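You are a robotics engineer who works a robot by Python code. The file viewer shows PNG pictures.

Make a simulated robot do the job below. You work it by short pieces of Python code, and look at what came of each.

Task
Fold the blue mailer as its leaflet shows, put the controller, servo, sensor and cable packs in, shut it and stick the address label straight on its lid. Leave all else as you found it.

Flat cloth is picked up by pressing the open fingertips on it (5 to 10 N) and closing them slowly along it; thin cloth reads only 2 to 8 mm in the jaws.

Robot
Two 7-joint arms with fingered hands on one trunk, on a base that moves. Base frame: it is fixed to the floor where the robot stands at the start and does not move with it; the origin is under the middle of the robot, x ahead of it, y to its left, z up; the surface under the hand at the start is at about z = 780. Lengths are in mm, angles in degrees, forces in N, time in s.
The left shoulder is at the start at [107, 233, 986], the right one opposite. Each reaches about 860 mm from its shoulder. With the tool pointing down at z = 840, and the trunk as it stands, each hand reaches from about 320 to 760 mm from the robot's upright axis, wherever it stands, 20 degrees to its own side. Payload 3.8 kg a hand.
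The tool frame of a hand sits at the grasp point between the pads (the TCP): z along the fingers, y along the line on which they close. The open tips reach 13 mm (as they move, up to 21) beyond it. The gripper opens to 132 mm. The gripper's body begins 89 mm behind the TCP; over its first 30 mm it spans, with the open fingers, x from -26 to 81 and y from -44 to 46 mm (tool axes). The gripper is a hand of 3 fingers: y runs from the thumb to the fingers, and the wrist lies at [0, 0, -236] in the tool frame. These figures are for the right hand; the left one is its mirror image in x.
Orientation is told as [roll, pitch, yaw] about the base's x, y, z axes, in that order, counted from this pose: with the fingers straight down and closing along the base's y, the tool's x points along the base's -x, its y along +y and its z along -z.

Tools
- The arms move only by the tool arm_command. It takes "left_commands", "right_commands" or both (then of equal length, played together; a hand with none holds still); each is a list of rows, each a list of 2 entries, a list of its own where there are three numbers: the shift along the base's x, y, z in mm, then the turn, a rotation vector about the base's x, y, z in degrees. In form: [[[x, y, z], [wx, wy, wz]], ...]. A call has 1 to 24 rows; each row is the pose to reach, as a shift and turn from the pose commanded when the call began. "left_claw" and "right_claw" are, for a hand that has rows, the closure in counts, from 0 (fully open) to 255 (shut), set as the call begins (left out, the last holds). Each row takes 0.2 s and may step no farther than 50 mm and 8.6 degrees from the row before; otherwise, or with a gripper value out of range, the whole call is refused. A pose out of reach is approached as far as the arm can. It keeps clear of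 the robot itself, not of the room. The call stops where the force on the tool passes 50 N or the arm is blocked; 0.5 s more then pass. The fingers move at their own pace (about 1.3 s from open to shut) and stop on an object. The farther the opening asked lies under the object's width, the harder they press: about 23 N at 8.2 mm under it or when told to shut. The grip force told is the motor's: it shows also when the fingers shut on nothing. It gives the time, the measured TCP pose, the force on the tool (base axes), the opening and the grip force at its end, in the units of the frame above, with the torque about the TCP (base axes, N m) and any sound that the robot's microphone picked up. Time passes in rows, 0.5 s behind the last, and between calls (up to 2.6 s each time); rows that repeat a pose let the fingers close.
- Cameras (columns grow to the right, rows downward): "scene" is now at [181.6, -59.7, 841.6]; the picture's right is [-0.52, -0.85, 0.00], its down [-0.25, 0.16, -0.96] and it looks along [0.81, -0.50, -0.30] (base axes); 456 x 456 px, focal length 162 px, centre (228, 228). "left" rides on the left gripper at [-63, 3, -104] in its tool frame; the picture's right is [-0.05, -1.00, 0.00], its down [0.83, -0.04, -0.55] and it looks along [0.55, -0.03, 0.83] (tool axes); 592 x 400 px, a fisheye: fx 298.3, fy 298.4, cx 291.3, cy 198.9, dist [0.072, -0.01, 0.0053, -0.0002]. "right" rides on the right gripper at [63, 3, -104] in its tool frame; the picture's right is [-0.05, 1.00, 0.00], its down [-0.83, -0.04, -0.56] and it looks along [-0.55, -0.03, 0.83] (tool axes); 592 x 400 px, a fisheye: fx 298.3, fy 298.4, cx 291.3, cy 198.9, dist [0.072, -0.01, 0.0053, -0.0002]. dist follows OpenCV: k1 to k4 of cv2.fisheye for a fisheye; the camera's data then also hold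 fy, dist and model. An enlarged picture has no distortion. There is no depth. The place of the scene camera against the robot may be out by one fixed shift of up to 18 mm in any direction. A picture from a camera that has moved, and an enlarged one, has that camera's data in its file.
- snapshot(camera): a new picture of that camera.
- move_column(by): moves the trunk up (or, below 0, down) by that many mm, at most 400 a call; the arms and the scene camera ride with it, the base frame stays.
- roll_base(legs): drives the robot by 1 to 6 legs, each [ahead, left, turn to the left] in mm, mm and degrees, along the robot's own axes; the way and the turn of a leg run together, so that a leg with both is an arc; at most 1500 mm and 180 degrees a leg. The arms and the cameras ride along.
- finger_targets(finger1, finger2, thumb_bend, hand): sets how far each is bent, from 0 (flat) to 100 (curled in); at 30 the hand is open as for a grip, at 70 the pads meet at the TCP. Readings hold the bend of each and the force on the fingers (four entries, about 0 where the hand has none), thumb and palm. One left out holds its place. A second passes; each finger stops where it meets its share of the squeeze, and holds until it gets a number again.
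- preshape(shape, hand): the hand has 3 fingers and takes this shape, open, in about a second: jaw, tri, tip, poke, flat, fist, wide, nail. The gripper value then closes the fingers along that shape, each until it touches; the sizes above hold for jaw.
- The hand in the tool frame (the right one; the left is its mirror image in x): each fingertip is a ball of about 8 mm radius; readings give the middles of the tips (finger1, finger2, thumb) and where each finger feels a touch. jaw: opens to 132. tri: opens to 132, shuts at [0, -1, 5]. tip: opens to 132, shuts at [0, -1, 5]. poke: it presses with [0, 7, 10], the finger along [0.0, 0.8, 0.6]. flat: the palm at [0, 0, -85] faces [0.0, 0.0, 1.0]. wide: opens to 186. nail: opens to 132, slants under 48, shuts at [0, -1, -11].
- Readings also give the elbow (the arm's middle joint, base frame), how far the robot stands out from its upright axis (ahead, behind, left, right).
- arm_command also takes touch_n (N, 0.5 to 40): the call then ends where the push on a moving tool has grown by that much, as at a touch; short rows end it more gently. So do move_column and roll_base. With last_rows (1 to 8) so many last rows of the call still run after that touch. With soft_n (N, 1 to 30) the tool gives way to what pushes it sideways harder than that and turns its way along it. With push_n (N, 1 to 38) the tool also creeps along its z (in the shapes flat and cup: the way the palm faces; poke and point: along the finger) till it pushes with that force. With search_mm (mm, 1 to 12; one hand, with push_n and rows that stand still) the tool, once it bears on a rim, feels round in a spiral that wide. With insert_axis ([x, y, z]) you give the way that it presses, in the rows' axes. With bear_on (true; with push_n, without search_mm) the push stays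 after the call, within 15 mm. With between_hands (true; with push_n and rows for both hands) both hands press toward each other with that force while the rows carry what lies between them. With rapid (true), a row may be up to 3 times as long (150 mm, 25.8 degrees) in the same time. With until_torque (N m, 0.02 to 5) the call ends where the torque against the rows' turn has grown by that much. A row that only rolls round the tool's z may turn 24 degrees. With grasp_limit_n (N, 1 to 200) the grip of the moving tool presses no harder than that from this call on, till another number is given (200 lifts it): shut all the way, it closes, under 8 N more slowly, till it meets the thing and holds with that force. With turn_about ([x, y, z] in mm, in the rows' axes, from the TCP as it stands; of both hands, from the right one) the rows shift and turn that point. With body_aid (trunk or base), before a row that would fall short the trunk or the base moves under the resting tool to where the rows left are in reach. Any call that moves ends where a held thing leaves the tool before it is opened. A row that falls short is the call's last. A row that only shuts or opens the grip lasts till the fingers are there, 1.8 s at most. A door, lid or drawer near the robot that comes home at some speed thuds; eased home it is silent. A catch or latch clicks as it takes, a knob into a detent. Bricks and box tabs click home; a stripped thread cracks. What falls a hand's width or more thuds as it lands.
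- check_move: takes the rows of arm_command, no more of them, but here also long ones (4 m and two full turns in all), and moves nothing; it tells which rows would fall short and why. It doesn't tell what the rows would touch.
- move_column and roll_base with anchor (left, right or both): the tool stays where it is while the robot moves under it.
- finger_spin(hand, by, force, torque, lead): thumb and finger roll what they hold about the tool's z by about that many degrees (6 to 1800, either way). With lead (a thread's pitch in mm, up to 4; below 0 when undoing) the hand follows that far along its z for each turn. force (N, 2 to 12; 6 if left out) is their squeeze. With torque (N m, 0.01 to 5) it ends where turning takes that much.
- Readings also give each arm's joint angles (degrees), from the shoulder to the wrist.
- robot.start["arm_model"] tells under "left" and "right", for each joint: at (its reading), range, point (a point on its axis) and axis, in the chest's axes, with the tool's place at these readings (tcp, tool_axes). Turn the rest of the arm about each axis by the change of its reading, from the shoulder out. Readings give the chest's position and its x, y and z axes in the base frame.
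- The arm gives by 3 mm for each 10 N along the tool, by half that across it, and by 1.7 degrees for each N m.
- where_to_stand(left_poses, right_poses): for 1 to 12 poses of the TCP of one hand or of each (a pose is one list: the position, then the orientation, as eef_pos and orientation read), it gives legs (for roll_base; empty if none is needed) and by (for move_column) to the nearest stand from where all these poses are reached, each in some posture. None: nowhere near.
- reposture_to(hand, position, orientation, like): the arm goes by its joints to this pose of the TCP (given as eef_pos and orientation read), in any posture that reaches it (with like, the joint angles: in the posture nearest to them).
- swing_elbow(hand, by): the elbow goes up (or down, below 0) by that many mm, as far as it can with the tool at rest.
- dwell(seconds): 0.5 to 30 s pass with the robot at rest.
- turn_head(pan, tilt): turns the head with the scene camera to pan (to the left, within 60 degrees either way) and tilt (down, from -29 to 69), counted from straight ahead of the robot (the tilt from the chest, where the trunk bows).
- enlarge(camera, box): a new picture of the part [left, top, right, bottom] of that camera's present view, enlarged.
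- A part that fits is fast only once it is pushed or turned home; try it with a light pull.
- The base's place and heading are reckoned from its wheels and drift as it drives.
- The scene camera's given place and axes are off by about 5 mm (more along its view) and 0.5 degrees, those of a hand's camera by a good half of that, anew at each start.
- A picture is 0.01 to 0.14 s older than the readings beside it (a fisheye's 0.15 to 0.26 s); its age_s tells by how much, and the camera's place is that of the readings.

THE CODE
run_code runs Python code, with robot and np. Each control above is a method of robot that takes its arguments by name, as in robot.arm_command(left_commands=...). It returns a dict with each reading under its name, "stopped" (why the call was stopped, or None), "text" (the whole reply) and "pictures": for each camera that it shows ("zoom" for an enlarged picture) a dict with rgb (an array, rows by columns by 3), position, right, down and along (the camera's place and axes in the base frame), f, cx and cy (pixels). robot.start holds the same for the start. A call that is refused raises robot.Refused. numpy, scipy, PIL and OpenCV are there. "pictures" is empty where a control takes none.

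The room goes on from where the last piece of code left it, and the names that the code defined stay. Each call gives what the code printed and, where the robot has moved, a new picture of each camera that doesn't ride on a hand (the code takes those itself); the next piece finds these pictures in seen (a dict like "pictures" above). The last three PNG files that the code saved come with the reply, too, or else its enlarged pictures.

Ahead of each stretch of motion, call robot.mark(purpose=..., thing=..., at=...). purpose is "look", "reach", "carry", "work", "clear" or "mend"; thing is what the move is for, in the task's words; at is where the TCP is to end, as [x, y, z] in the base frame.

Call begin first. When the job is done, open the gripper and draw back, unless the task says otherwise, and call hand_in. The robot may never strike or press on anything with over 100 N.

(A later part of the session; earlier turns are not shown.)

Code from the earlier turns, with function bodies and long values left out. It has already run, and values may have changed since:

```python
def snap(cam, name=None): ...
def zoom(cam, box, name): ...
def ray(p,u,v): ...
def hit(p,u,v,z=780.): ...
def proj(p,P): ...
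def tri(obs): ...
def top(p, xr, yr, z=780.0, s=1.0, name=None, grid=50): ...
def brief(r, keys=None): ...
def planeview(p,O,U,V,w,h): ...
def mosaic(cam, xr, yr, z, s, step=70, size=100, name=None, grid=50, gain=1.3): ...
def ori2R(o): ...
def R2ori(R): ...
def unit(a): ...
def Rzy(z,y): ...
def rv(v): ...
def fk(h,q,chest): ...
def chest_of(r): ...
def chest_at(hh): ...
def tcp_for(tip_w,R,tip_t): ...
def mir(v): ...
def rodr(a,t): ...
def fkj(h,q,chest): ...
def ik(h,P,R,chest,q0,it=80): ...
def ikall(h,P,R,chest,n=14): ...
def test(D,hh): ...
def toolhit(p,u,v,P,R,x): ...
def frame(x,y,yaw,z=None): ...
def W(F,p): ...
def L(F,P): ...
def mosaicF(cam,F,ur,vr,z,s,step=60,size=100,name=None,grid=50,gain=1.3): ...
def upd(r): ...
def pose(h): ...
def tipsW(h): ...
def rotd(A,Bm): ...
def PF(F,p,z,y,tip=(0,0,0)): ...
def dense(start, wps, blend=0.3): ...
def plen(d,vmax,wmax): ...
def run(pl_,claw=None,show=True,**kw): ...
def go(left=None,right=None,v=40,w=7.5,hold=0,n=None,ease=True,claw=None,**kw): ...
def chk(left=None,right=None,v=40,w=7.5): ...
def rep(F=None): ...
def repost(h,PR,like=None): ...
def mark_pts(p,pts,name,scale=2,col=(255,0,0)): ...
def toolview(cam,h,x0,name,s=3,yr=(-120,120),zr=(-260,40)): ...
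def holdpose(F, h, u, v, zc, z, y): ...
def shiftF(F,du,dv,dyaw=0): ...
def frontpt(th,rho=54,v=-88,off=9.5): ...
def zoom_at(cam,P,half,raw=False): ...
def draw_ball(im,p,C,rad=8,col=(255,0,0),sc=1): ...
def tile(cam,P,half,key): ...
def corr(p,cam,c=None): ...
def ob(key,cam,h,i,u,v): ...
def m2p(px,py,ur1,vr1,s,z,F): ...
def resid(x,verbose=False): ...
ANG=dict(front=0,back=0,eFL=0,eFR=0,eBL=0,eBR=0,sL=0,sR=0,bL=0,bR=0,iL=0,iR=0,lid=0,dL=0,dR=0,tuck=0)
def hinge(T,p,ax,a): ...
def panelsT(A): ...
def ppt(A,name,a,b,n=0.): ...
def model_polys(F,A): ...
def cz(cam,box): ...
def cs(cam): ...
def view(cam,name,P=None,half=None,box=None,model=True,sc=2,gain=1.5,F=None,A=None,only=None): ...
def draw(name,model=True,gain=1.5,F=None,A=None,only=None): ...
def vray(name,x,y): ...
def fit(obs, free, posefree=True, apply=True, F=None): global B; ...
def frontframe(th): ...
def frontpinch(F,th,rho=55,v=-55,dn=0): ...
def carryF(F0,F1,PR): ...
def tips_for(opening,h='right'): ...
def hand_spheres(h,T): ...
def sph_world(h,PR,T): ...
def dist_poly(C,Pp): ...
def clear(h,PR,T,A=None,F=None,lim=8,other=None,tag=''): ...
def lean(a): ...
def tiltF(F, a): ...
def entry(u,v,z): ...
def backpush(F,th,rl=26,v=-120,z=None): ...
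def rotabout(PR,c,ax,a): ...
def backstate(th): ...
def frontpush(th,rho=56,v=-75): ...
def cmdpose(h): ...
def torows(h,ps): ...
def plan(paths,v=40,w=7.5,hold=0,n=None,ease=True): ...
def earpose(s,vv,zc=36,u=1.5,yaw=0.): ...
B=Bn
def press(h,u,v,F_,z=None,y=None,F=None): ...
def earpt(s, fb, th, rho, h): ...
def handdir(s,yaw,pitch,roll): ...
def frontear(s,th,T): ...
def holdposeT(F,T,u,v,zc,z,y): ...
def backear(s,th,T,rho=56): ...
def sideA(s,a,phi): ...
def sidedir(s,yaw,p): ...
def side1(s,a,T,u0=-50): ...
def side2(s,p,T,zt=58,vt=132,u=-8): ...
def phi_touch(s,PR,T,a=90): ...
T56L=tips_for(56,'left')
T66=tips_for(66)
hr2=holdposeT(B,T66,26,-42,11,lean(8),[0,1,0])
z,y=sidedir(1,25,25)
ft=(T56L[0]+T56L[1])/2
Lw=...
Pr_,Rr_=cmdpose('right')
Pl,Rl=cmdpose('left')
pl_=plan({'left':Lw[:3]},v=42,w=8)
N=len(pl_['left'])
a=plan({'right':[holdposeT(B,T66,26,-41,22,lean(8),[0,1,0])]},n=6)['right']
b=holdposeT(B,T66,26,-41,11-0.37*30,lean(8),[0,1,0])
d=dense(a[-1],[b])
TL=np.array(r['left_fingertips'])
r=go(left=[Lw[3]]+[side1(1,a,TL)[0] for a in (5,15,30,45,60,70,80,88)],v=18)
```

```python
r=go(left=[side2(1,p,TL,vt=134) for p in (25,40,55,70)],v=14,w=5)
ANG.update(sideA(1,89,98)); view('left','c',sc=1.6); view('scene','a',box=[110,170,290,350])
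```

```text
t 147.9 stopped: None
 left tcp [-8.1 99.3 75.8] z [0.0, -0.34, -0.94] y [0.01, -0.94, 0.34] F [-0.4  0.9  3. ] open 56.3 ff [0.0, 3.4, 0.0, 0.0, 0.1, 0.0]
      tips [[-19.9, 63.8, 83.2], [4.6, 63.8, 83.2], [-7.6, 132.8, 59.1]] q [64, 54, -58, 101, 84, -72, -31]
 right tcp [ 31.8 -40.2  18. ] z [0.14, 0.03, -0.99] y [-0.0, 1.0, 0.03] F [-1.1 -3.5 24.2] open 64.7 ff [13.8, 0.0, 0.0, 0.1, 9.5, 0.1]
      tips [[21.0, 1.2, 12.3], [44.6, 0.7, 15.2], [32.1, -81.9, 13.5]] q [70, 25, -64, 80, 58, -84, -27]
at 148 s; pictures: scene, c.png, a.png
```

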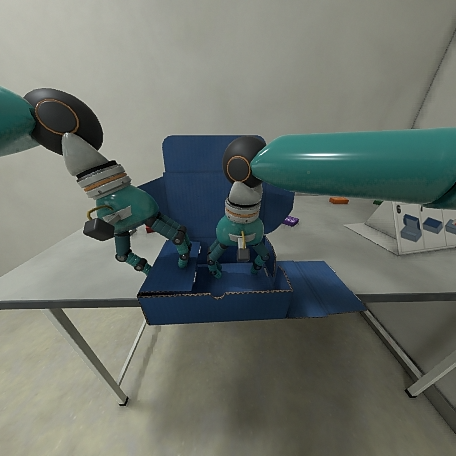

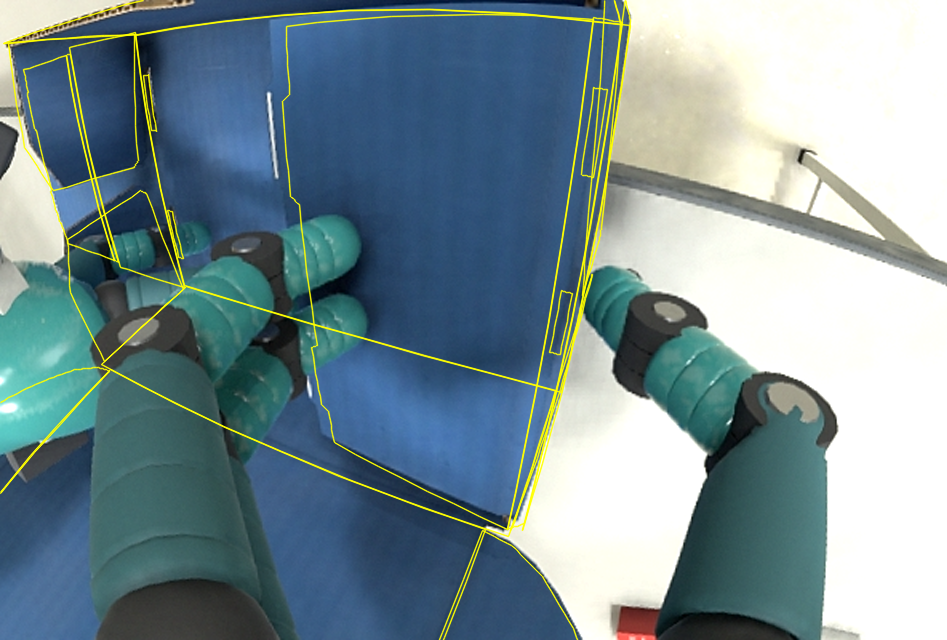

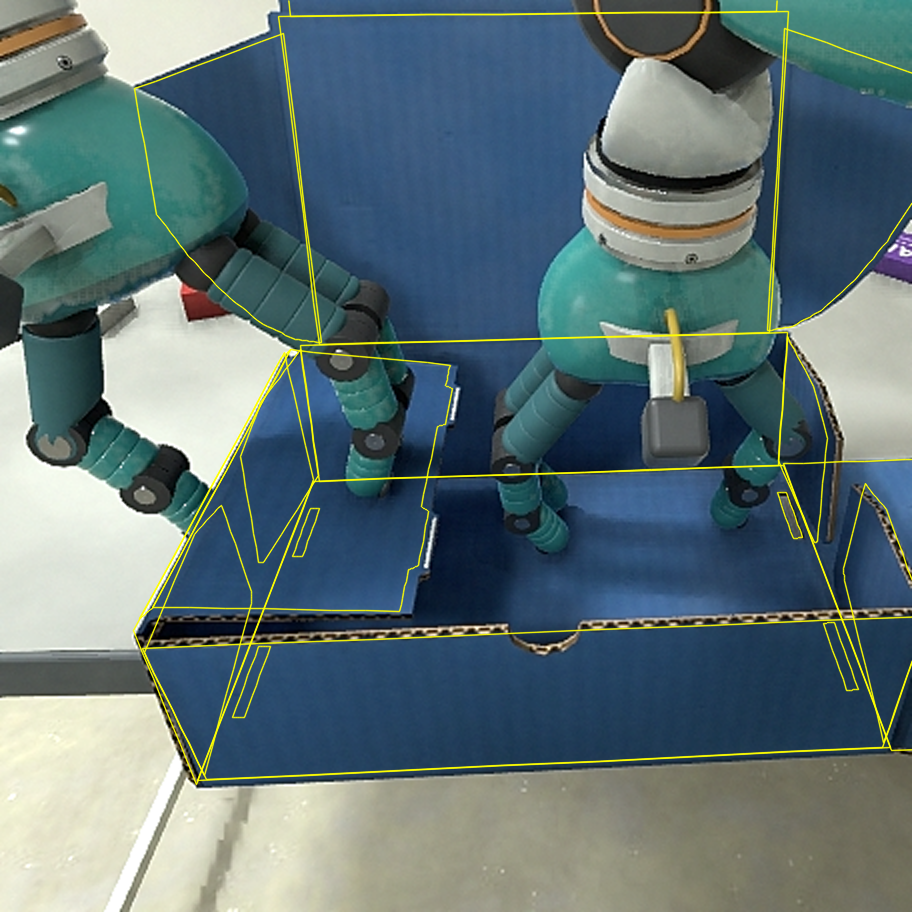

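```python
r=go(left=[side2(1,85,TL,vt=133,zt=57),side2(1,98,TL,vt=132.5,zt=55)],v=12,w=5,show=False); print(r['left_bend'],r['left_finger forces'])
r=upd(robot.finger_targets(hand='left',finger1=68,finger2=68)); rep(); print(r['left_bend'],r['left_fingertips'],r['left_touch'])
ANG.update(sideA(1,89,150)); view('left','c',sc=1.6); view('scene','a',box=[110,170,290,350])
```

```text
[53.0, 53.0, 53.0] [0.2, 2.2, 0.0, 0.0, 0.0, 0.1]
t 150.8 stopped: None
 left tcp [-9.5 94.5 55.3] z [0.0, 0.14, -0.99] y [0.0, -0.99, -0.14] F [ 0.  -2.2  1.5] open 48.7 ff [2.0, 0.4, 0.0, 0.0, 1.2, 0.0]
      tips [[-21.2, 70.7, 43.1], [3.3, 72.2, 45.0], [-9.2, 132.4, 57.3]] q [76, 39, -72, 93, 73, -92, -18]
 right tcp [ 31.4 -40.7  18.3] z [0.14, 0.03, -0.99] y [-0.0, 1.0, 0.03] F [-1.3 -2.5 23.1] open 66.2 ff [11.2, 0.1, 0.0, 0.0, 12.2, 0.1]
      tips [[20.7, 0.2, 11.7], [44.2, 0.1, 15.3], [31.7, -82.4, 13.9]] q [70, 25, -64, 80, 58, -84, -27]
[59.0, 61.0, 53.0] [[-11.8, 25.2, 8.8], [12.7, 23.5, 7.1], [0.4, -37.8, 3.3]] [[-10.6, 22.1, 16.2], [12.0, 19.6, 12.8], [-0.5, -30.2, 3.4]]
at 151 s; pictures: scene, c.png, a.png
```

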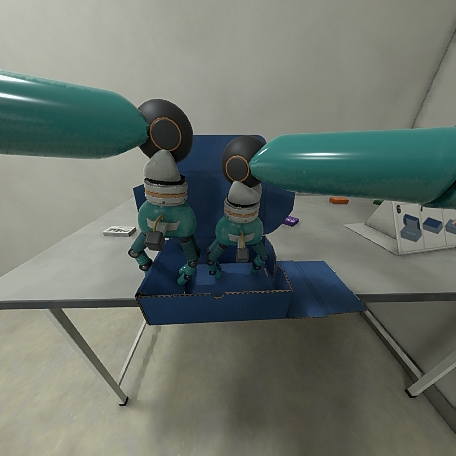

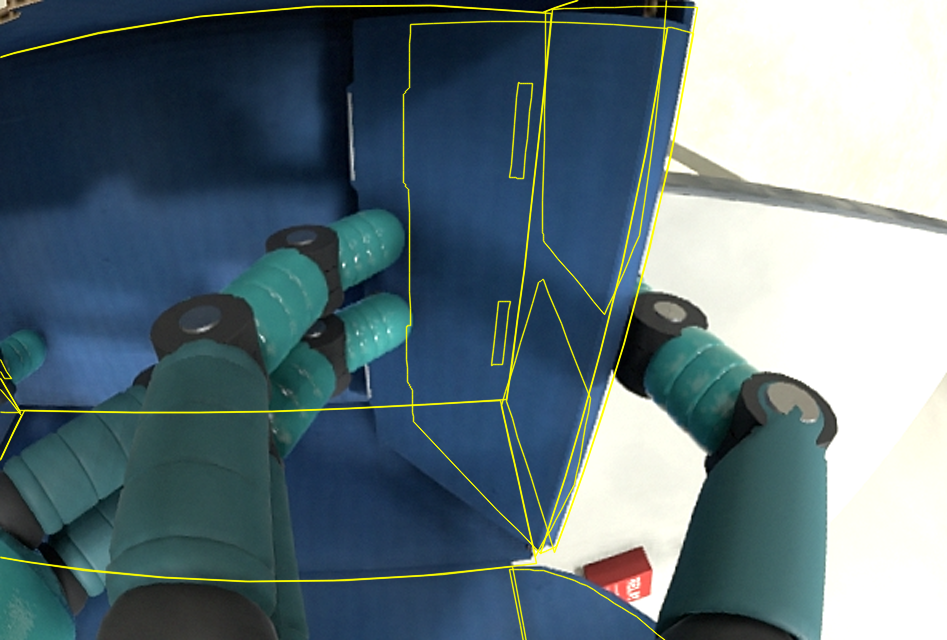

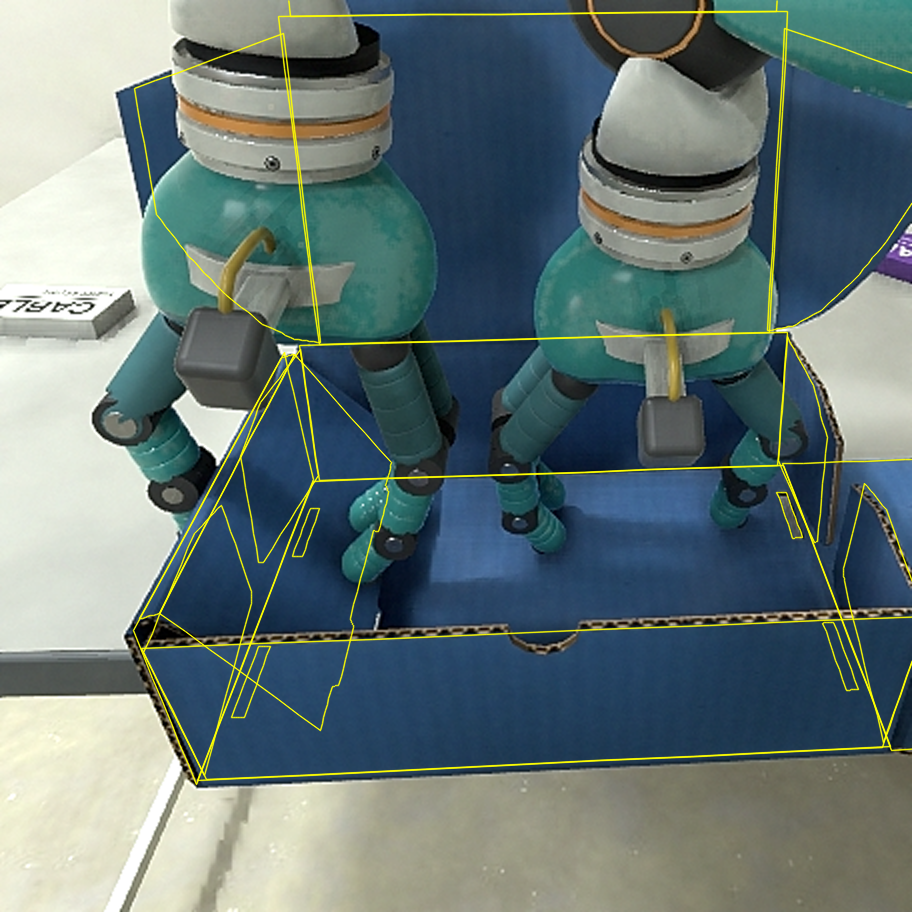

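```python
P,R=cmdpose('left')
r=go(left=[(P+[0,0,-9],R)],n=3); print(r['left_bend'],r['left_fingertips'])
r=upd(robot.finger_targets(hand='left',finger1=88,finger2=88)); rep(); print(r['left_bend'],r['left_fingertips'],r['left_touch']); print([l for l in r['text'].split('\n') if not l.startswith(('left_','right_'))])
ANG.update(sideA(1,89,165)); view('left','c',sc=1.6); view('scene','a',box=[110,170,290,350])
```

```text
t 151.9 stopped: None
 left tcp [-8.4 94.5 45.1] z [0.0, 0.14, -0.99] y [0.0, -0.99, -0.14] F [-0.6 -1.5  3.1] open 43.9 ff [1.2, 2.0, 0.0, 0.0, 0.8, 0.0]
      tips [[-20.4, 74.3, 34.4], [3.7, 76.6, 35.9], [-9.0, 131.8, 45.3]] q [75, 38, -72, 92, 72, -91, -18]
 right tcp [ 31.4 -40.9  18.2] z [0.14, 0.03, -0.99] y [-0.0, 1.0, 0.03] F [-0.8 -2.6 23.5] open 65.9 ff [11.6, 0.0, 0.1, 0.0, 12.2, 0.1]
      tips [[19.6, 0.4, 12.5], [44.3, -0.1, 15.2], [31.8, -82.6, 13.8]] q [70, 25, -64, 80, 58, -84, -27]
[61.0, 63.0, 53.0] [[-12.1, 21.4, 7.8], [12.0, 19.0, 6.6], [-0.5, -37.0, 5.0]]
t 153.1 stopped: None
 left tcp [-9.9 94.7 45.6] z [-0.0, 0.14, -0.99] y [0.0, -0.99, -0.14] F [ 0.1 -1.6  2.3] open 34.3 ff [1.3, 3.3, 0.0, 0.0, 1.3, 0.0]
      tips [[-20.9, 84.1, 38.4], [2.5, 85.5, 39.4], [-10.4, 132.1, 45.7]] q [75, 38, -72, 92, 73, -91, -19]
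 right tcp [ 31.4 -40.7  17.9] z [0.14, 0.02, -0.99] y [-0.0, 1.0, 0.02] F [-1.5 -1.6 22.5] open 65.9 ff [8.9, 0.0, 0.0, 0.1, 13.9, 0.0]
      tips [[20.2, 1.5, 11.4], [44.2, 0.1, 14.8], [31.7, -82.4, 13.7]] q [70, 25, -64, 80, 58, -84, -27]
[68.0, 69.0, 53.0] [[-11.0, 11.5, 5.7], [12.4, 10.0, 4.8], [-0.5, -37.0, 5.0]] [[-11.9, 6.1, 9.9], [12.7, 7.1, 12.4], [0.0, -29.5, 3.4]]
['t: 153.1', 'trunk travel left (down, up): [-475.0, 7.0]', 'robot x, y, heading: [-158.9, -294.6, 7.0]', 'stands out: [524.0, 280.0, 407.0, 353.0]', 'chest position: [-171.1, -298.6, 1177.9]', 'chest axes: [[0.9809, 0.1225, -0.1513], [-0.1239, 0.9923, 0.0003], [0.1501, 0.0184, 0.9885]]', 'head pan, tilt: [-0.1, 27.9]']
at 153 s; pictures: scene, c.png, a.png
```

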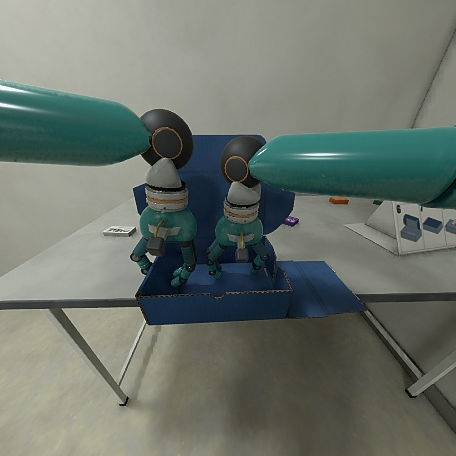

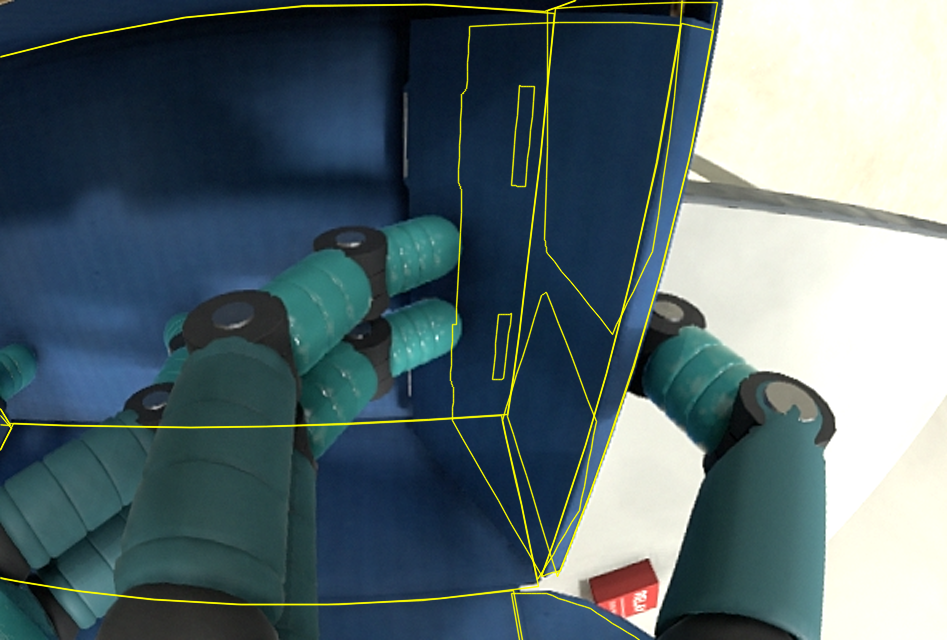

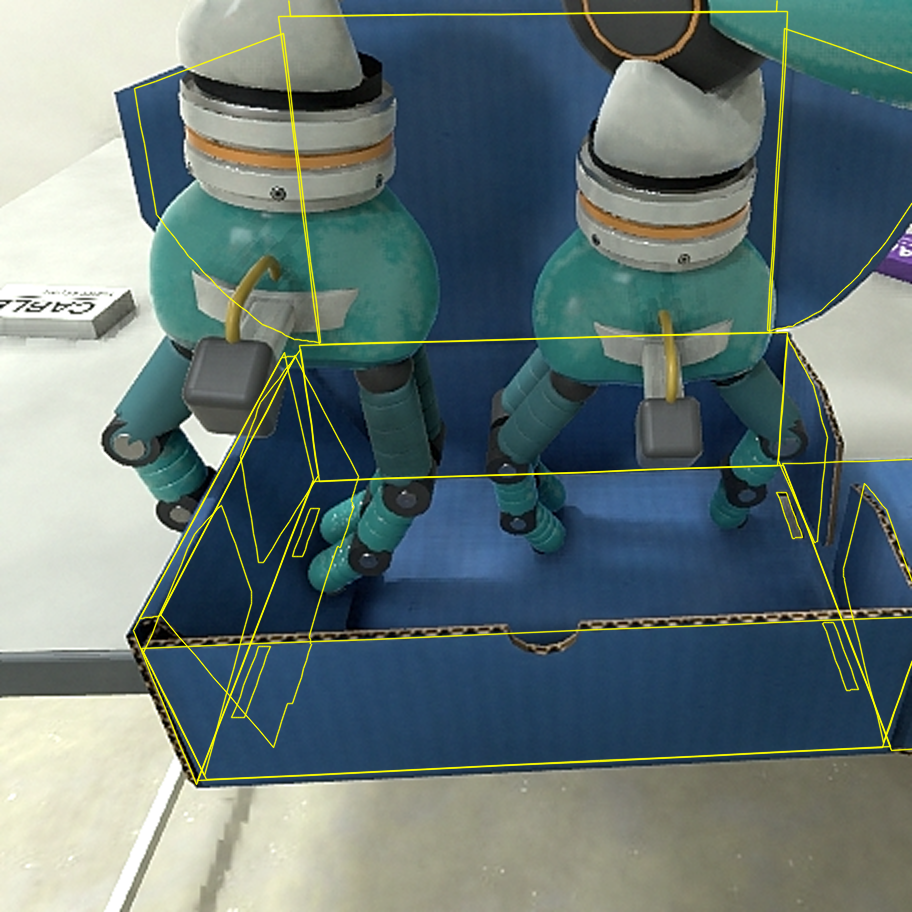

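```python
def extra(r): print([l for l in r['text'].split('\n') if not l.startswith(('left_','right_','trunk','robot x','stands','chest','head','t:'))])
P,R=cmdpose('left')
r=go(left=[(P+[0,0,-11],R)],n=3,hold=8); print(r['left_bend'],r['left_fingertips'],r['left_touch']); extra(r)
ANG.update(sideA(1,89,178)); view('left','c',sc=1.6); view('scene','a',box=[110,170,290,350]); view('right','b',sc=1.6)
```

```text
t 155.5 stopped: None
 left tcp [-10.   92.2  36. ] z [-0.0, 0.14, -0.99] y [0.0, -0.99, -0.14] F [-0.3 -4.6  5. ] open 32.7 ff [3.8, 3.3, 0.0, 0.0, 1.6, 0.1]
      tips [[-21.6, 84.2, 30.1], [1.1, 84.7, 31.1], [-10.5, 129.5, 36.1]] q [75, 38, -73, 92, 72, -90, -19]
 right tcp [ 31.4 -40.6  18. ] z [0.14, 0.03, -0.99] y [-0.0, 1.0, 0.03] F [-0.4 -0.8 23.7] open 65.9 ff [10.2, 0.0, 0.0, 0.1, 13.0, 0.0]
      tips [[19.9, 0.9, 12.3], [44.2, 0.2, 15.0], [31.7, -82.3, 13.6]] q [70, 25, -64, 80, 58, -84, -27]
[70.0, 70.0, 53.0] [[-11.6, 8.7, 4.8], [11.1, 8.1, 3.8], [-0.5, -37.0, 5.0]] [[-11.2, 3.5, 10.2], [11.5, 3.9, 9.9], [-0.5, -29.7, 3.2]]
["left joints allow a turn about the tool's z of: [150.0, -200.0]"]
at 156 s; pictures: scene, c.png, a.png, b.png
```

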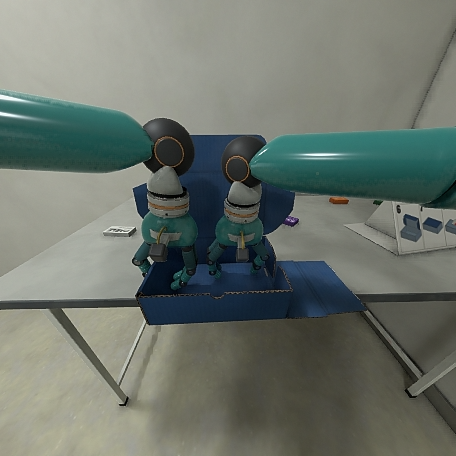

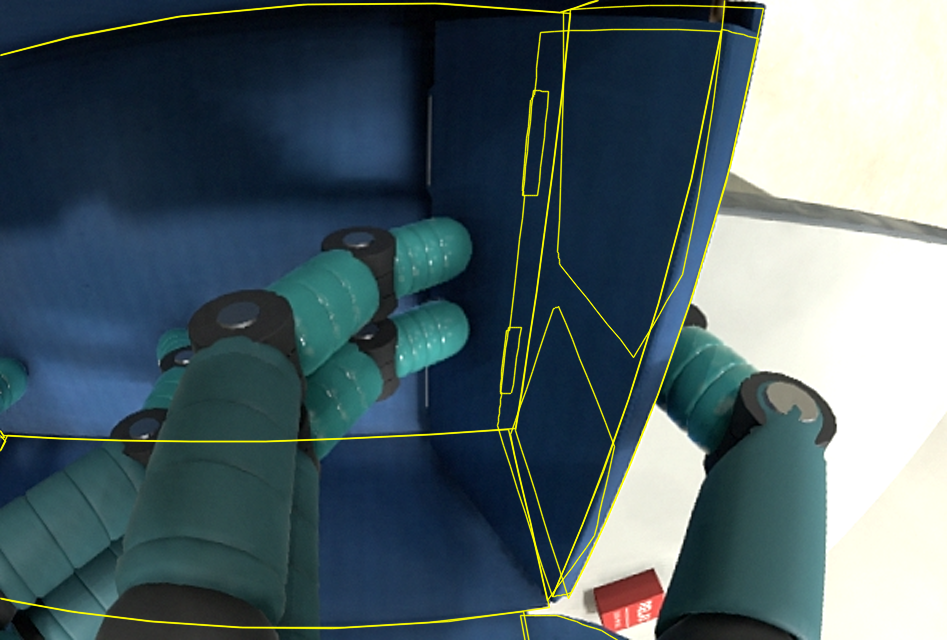

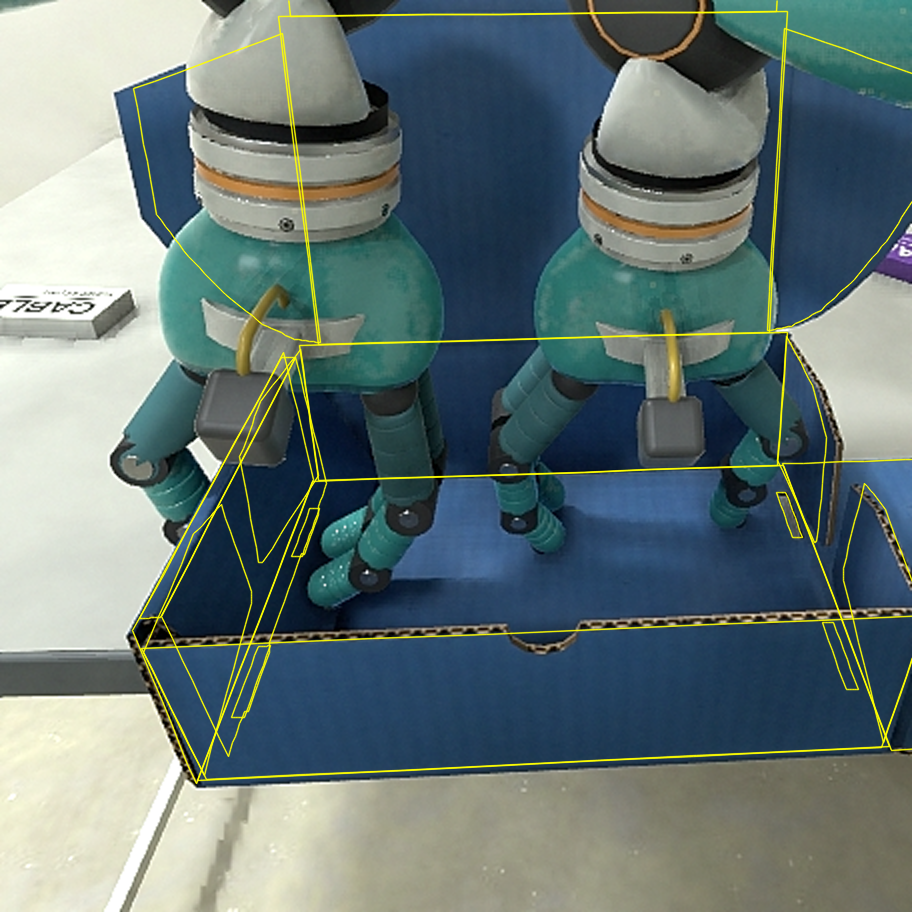

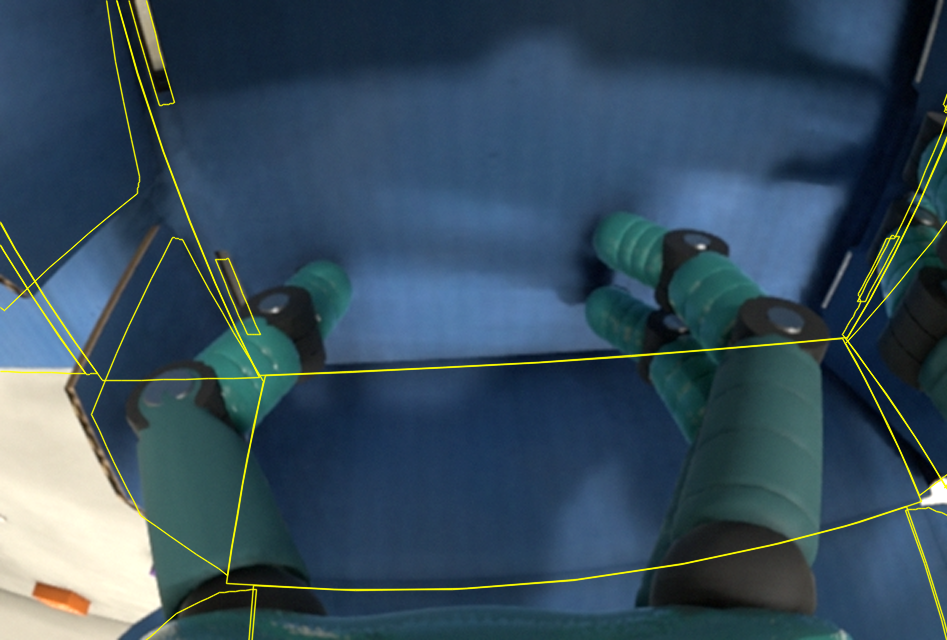

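```python
tgt=PF(B,[-9,116,34],*sidedir(1,0,92))
r=go(left=[tgt],n=11,ease=False,hold=3,claw={'left':255}); print(r['left_bend'],r['left_fingertips'],r['left_touch']); extra(r)
ANG.update(sideA(1,90,180)); view('left','c',sc=1.6); view('scene','a',box=[110,170,290,350]); view('right','b',sc=1.6)
```

```text
t 158.8 stopped: None
 left tcp [ -8.9 111.3  35.3] z [0.01, 0.02, -1.0] y [-0.01, -1.0, -0.02] F [  1.3 -15.3   5. ] open 21.2 ff [14.2, 13.2, 0.0, 0.0, 14.2, 0.0]
      tips [[-21.2, 102.5, 28.8], [2.3, 103.5, 29.3], [-8.4, 138.5, 34.7]] q [71, 44, -70, 96, 73, -85, -22]
 right tcp [ 31.5 -35.3  19.2] z [0.14, 0.03, -0.99] y [-0.01, 1.0, 0.03] F [-0.3  7.4 21.9] open 62.3 ff [6.0, 0.1, 0.0, 0.0, 15.7, 0.1]
      tips [[19.4, 2.8, 13.9], [44.2, 5.6, 16.3], [32.6, -75.1, 14.0]] q [70, 24, -64, 80, 58, -84, -27]
[70.0, 70.0, 57.0] [[-12.3, 9.0, 6.2], [11.2, 7.9, 5.9], [0.3, -27.2, 1.3]] [[-12.3, 4.0, 7.0], [12.0, 4.0, 6.4], [0.2, -21.4, 2.2]]
["left joints allow a turn about the tool's z of: [150.0, -210.0]"]
at 159 s; pictures: scene, c.png, a.png, b.png
```

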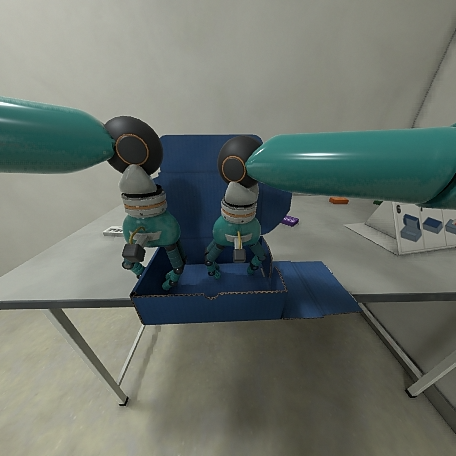

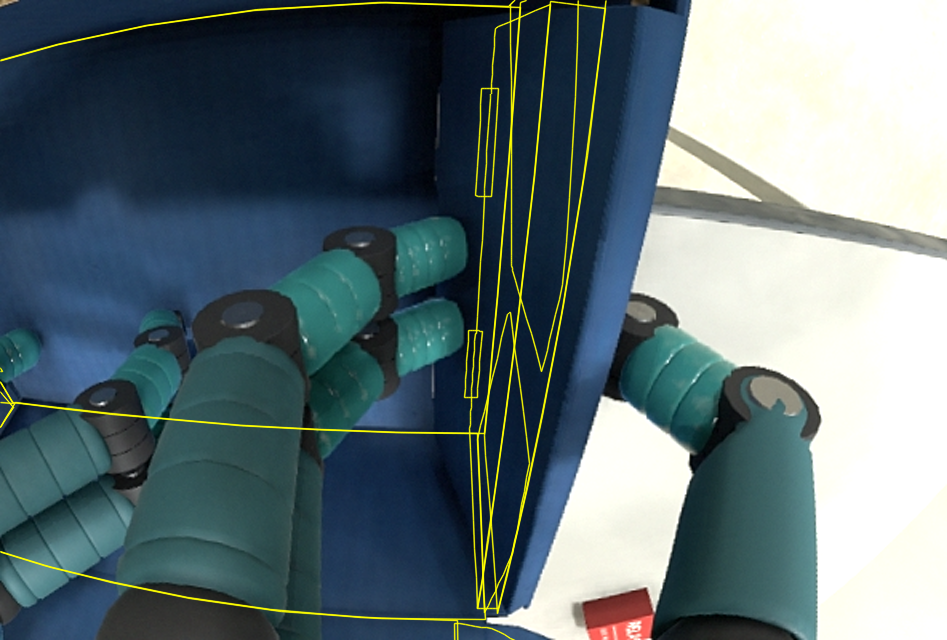

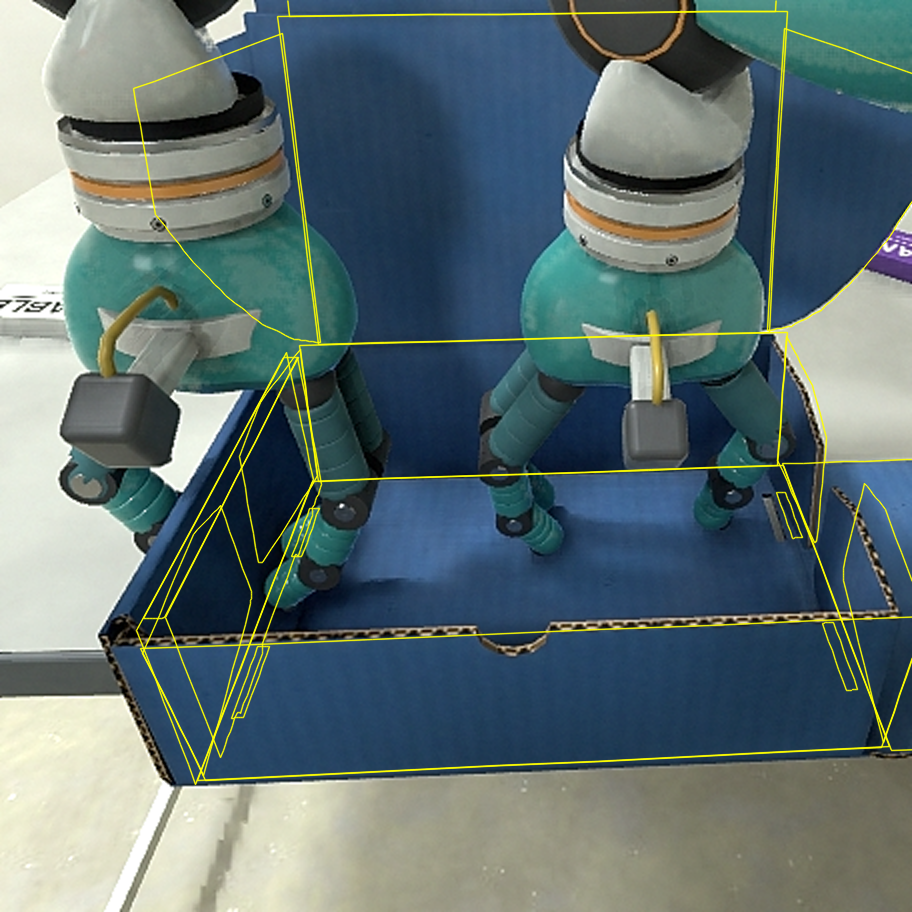

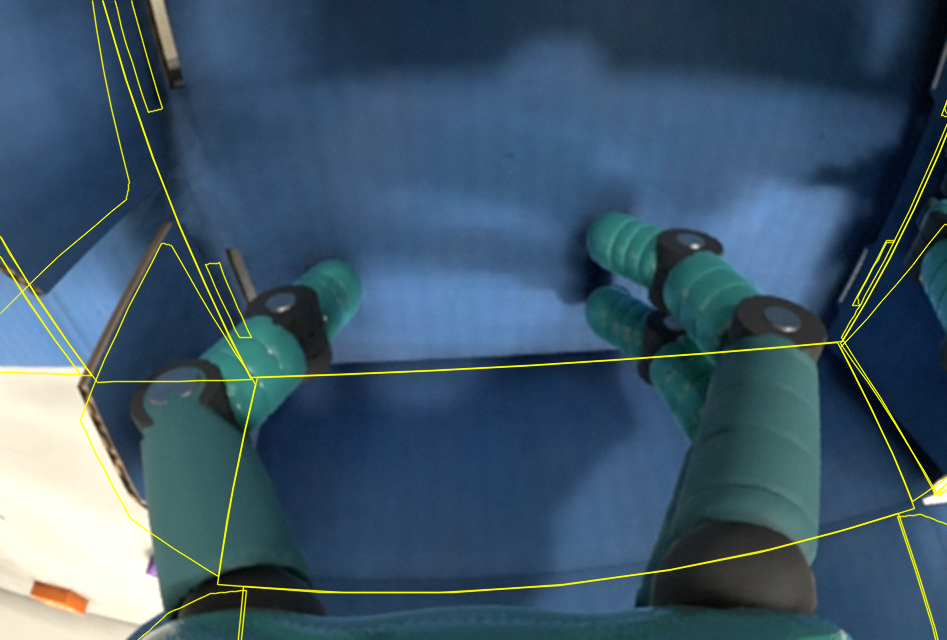

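```python
B=shiftF(B,0,10,0)
view('scene','a',box=[122,280,172,330],model=False,gain=2.0); view('left','c',box=[240,0,450,210],model=False,sc=1.6,gain=2.2); view('right','b',box=[470,90,592,212],model=False,sc=1.6,gain=3)
```

```text
at 159 s; pictures: a.png, c.png, b.png
```

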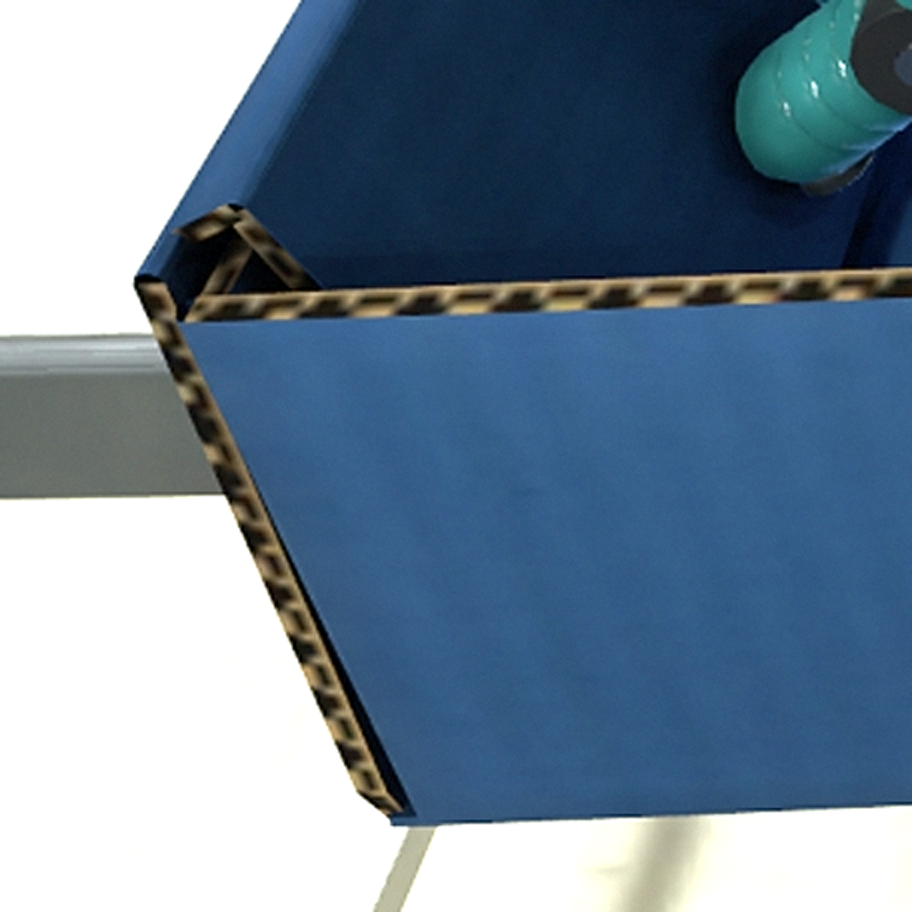

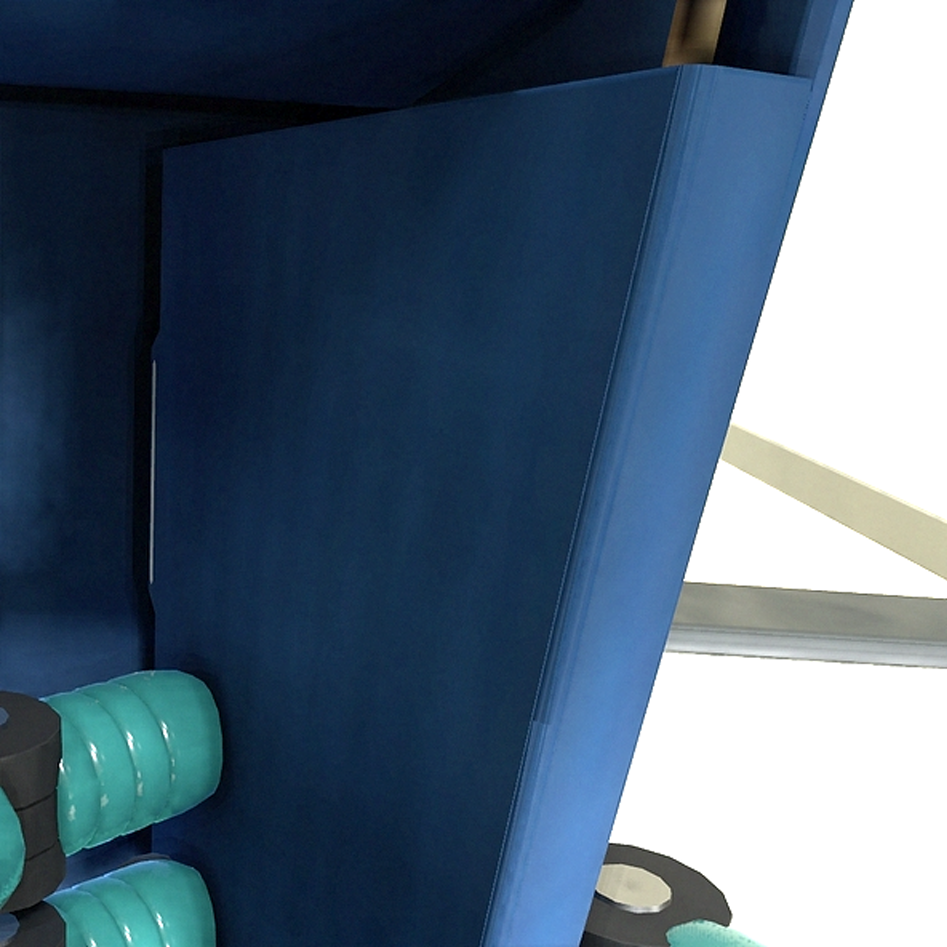

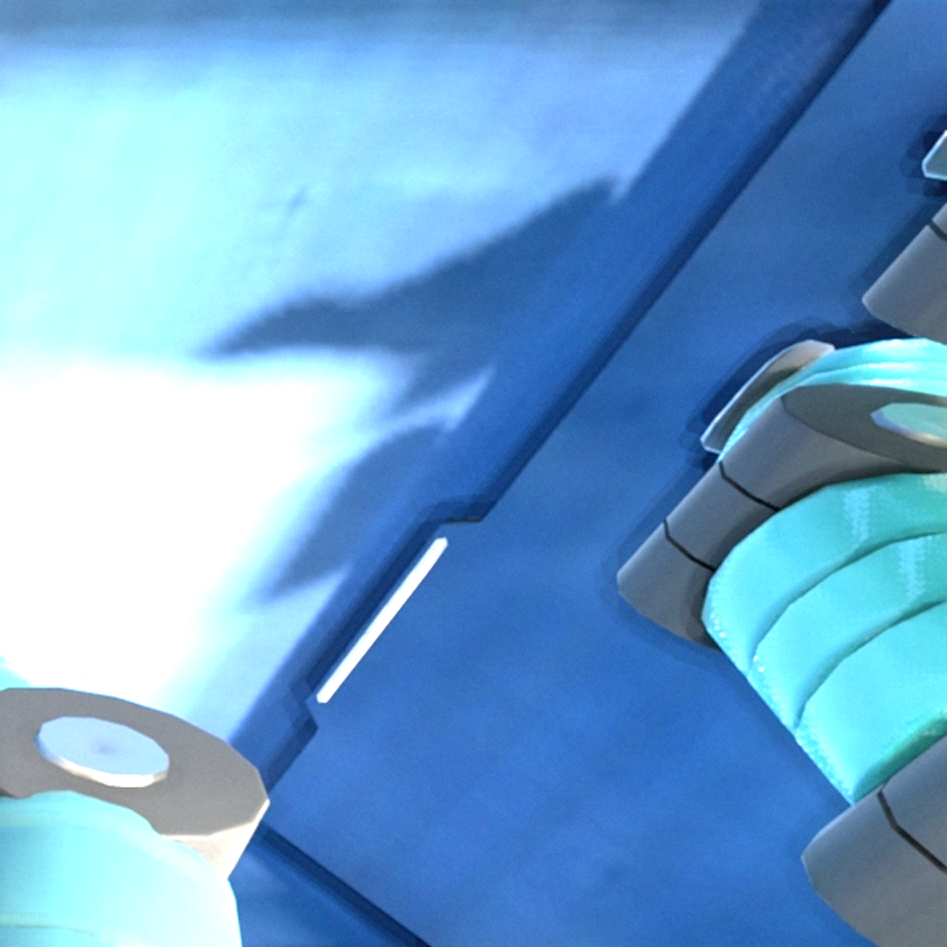

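```python
def lray(name,x,y):
    o,w=vray(name,x,y); return L(B,o), w@B[1]
def vz(a,b):
    (o1,w1),(o2,w2)=lray(*a),lray(*b); t=np.linalg.solve(np.array([w1[1:],-w2[1:]]).T,(o2-o1)[1:]); return o1+w1*t[0], (o2+w2*t[1])[0]
def atu(a,u): o,w=lray(*a); return o+w*(u-o[0])/w[0]
def atz(a,z): o,w=lray(*a); return o+w*(z-o[2])/w[2]
print('stripe',vz(('c',152,470),('b',381,620)))
print('wall edge',vz(('c',160,250),('b',620,360)))
print('inner hinge',vz(('c',680,68),('a',240,207)),'outer',vz(('c',812,80),('a',176,232)))
print('scene: outer top',atu(('a',150,283),-78.3),'outer bottom',atu(('a',385,805),-78.3),'bridge start',atu(('a',182,236),-74),'inner hinge',atu(('a',236,215),-74),'inner',atu(('a',305,280),-73.3))
print('front wall top corner',atz(('a',185,310),76),'bottom',atz(('a',392,824),0),'ear top',atz(('a',202,295),74),atz(('a',240,250),74))
print('ear in left cam',atz(('c',690,60),74),atz(('c',700,5),74))
view('scene','d',box=[110,170,290,350]); view('left','e',box=[250,270,440,400],model=False,sc=1.6,gain=2)
```

```text
stripe (array([-41.8,  90.8,   5.5]), np.float64(37.881648686660526))
wall edge (array([-63.5,  91.5,   8. ]), np.float64(4.292884638715783))
inner hinge (array([-74.4, 113.7,  81.1]), np.float64(-75.77289081131133)) outer (array([-74.8, 122.4,  74.4]), np.float64(-72.14782242360602))
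scene: outer top [-78.3 121.3  75.4] outer bottom [-78.3 119.5   3.6] bridge start [-74.  120.6  76. ] inner hinge [-74.  115.5  78.2] inner [-73.3 112.4  69.2]
front wall top corner [-81.6 116.8  76. ] bottom [-77.9 119.9   0. ] ear top [-78.5 117.4  74. ] [-74.  116.3  74. ]
ear in left cam [-75.3 116.6  74. ] [-77.3 116.5  74. ]
at 159 s; pictures: d.png, e.png
```

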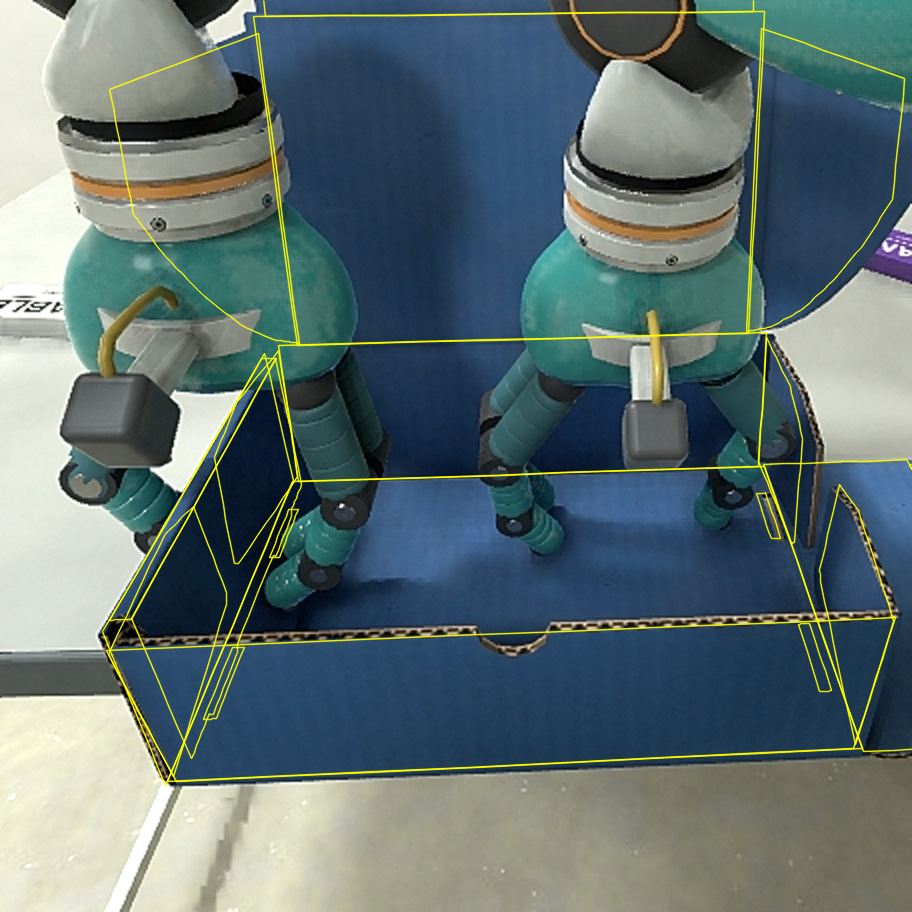

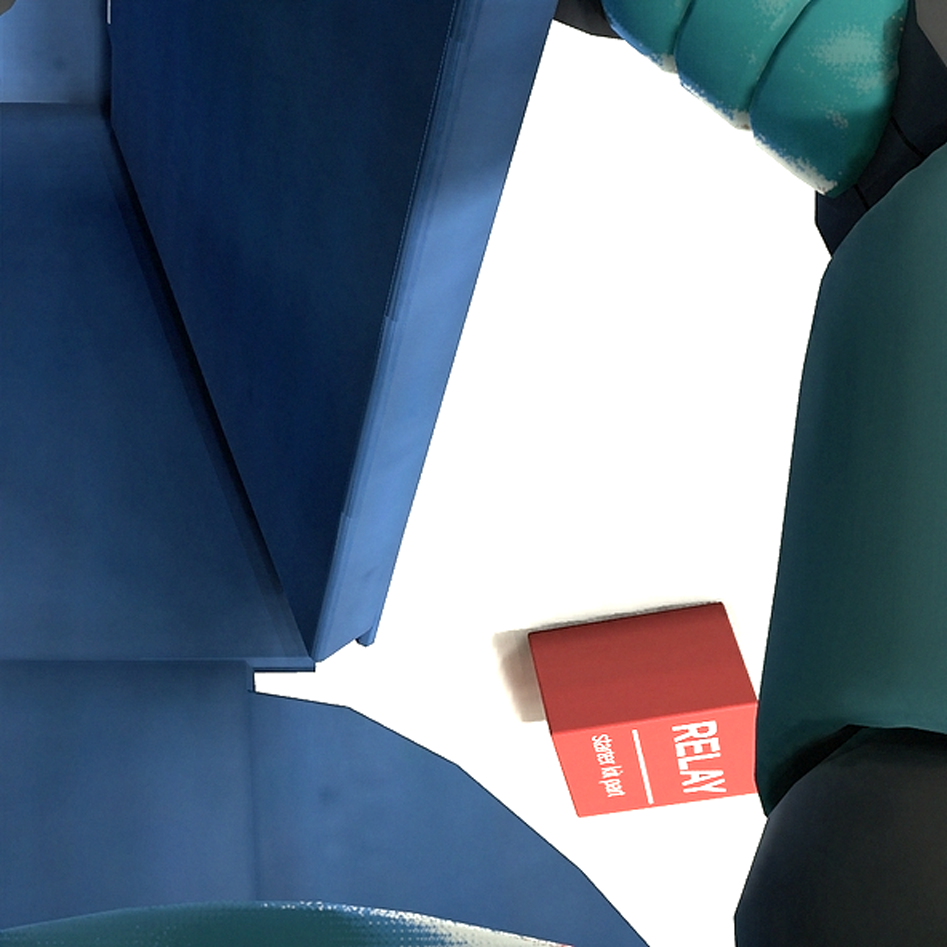

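```python
r=upd(robot.dwell(seconds=0.5)); rep(); print(r['left_fingertips'],r['left_finger_force'])
P,R=cmdpose('left'); Pr_,Rr_=cmdpose('right')
r=go(left=[(P+B[1]@np.array([0,-4,-13]),R)],right=[(Pr_+B[1]@np.array([0,3,-3]),Rr_)],n=5,hold=2); print(r['left_fingertips'],r['left_finger_force']); extra(r)
view('right','b',box=[470,90,592,212],model=False,sc=1.6,gain=3); view('left','c',sc=1.6,gain=2,only=['base','slot','front','back'])
```

```text
t 159.3 stopped: None
 left tcp [ -8.9 101.3  35.3] z [0.01, 0.02, -1.0] y [-0.01, -1.0, -0.02] F [  0.1 -15.    4.3] open 21.3 ff [14.0, 13.4, 0.1, 0.1, 14.0, 0.0]
      tips [[-21.2, 92.5, 28.8], [2.3, 93.5, 29.3], [-8.4, 128.5, 34.7]] q [71, 44, -70, 96, 73, -85, -22]
 right tcp [ 31.6 -44.9  19.2] z [0.14, 0.02, -0.99] y [-0.0, 1.0, 0.02] F [-0.4  8.5 21.2] open 62.8 ff [3.9, 0.0, 0.0, 0.0, 17.5, 0.0]
      tips [[20.4, -7.7, 13.8], [44.4, -4.0, 16.2], [32.5, -84.8, 14.1]] q [70, 24, -64, 80, 58, -84, -27]
[[-12.3, 9.0, 6.2], [11.2, 7.9, 5.9], [0.3, -27.2, 1.3]] 22.9
t 161.2 stopped: None
 left tcp [-8.7 97.  32.9] z [0.01, 0.03, -1.0] y [-0.0, -1.0, -0.03] F [-3.7 -5.1 25.6] open 23.3 ff [15.8, 14.3, 0.0, 0.1, 19.3, 0.0]
      tips [[-20.7, 92.0, 29.1], [3.3, 90.5, 29.7], [-9.2, 125.6, 30.8]] q [71, 43, -70, 95, 72, -85, -22]
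 right tcp [ 31.4 -46.5  17.6] z [0.14, 0.02, -0.99] y [-0.01, 1.0, 0.02] F [ 1.2 -0.4 29.3] open 62.2 ff [11.0, 0.0, 0.1, 0.1, 17.9, 0.1]
      tips [[20.0, -7.6, 12.7], [43.1, -9.1, 15.6], [32.9, -89.5, 12.8]] q [70, 24, -64, 80, 58, -84, -27]
[[-12.0, 5.1, 3.5], [12.0, 6.6, 3.1], [-0.6, -28.5, 2.9]] 22.9
["left joints allow a turn about the tool's z of: [150.0, -210.0]", "right joints allow a turn about the tool's z of: [240.0, -150.0]"]
at 161 s; pictures: scene, b.png, c.png
```

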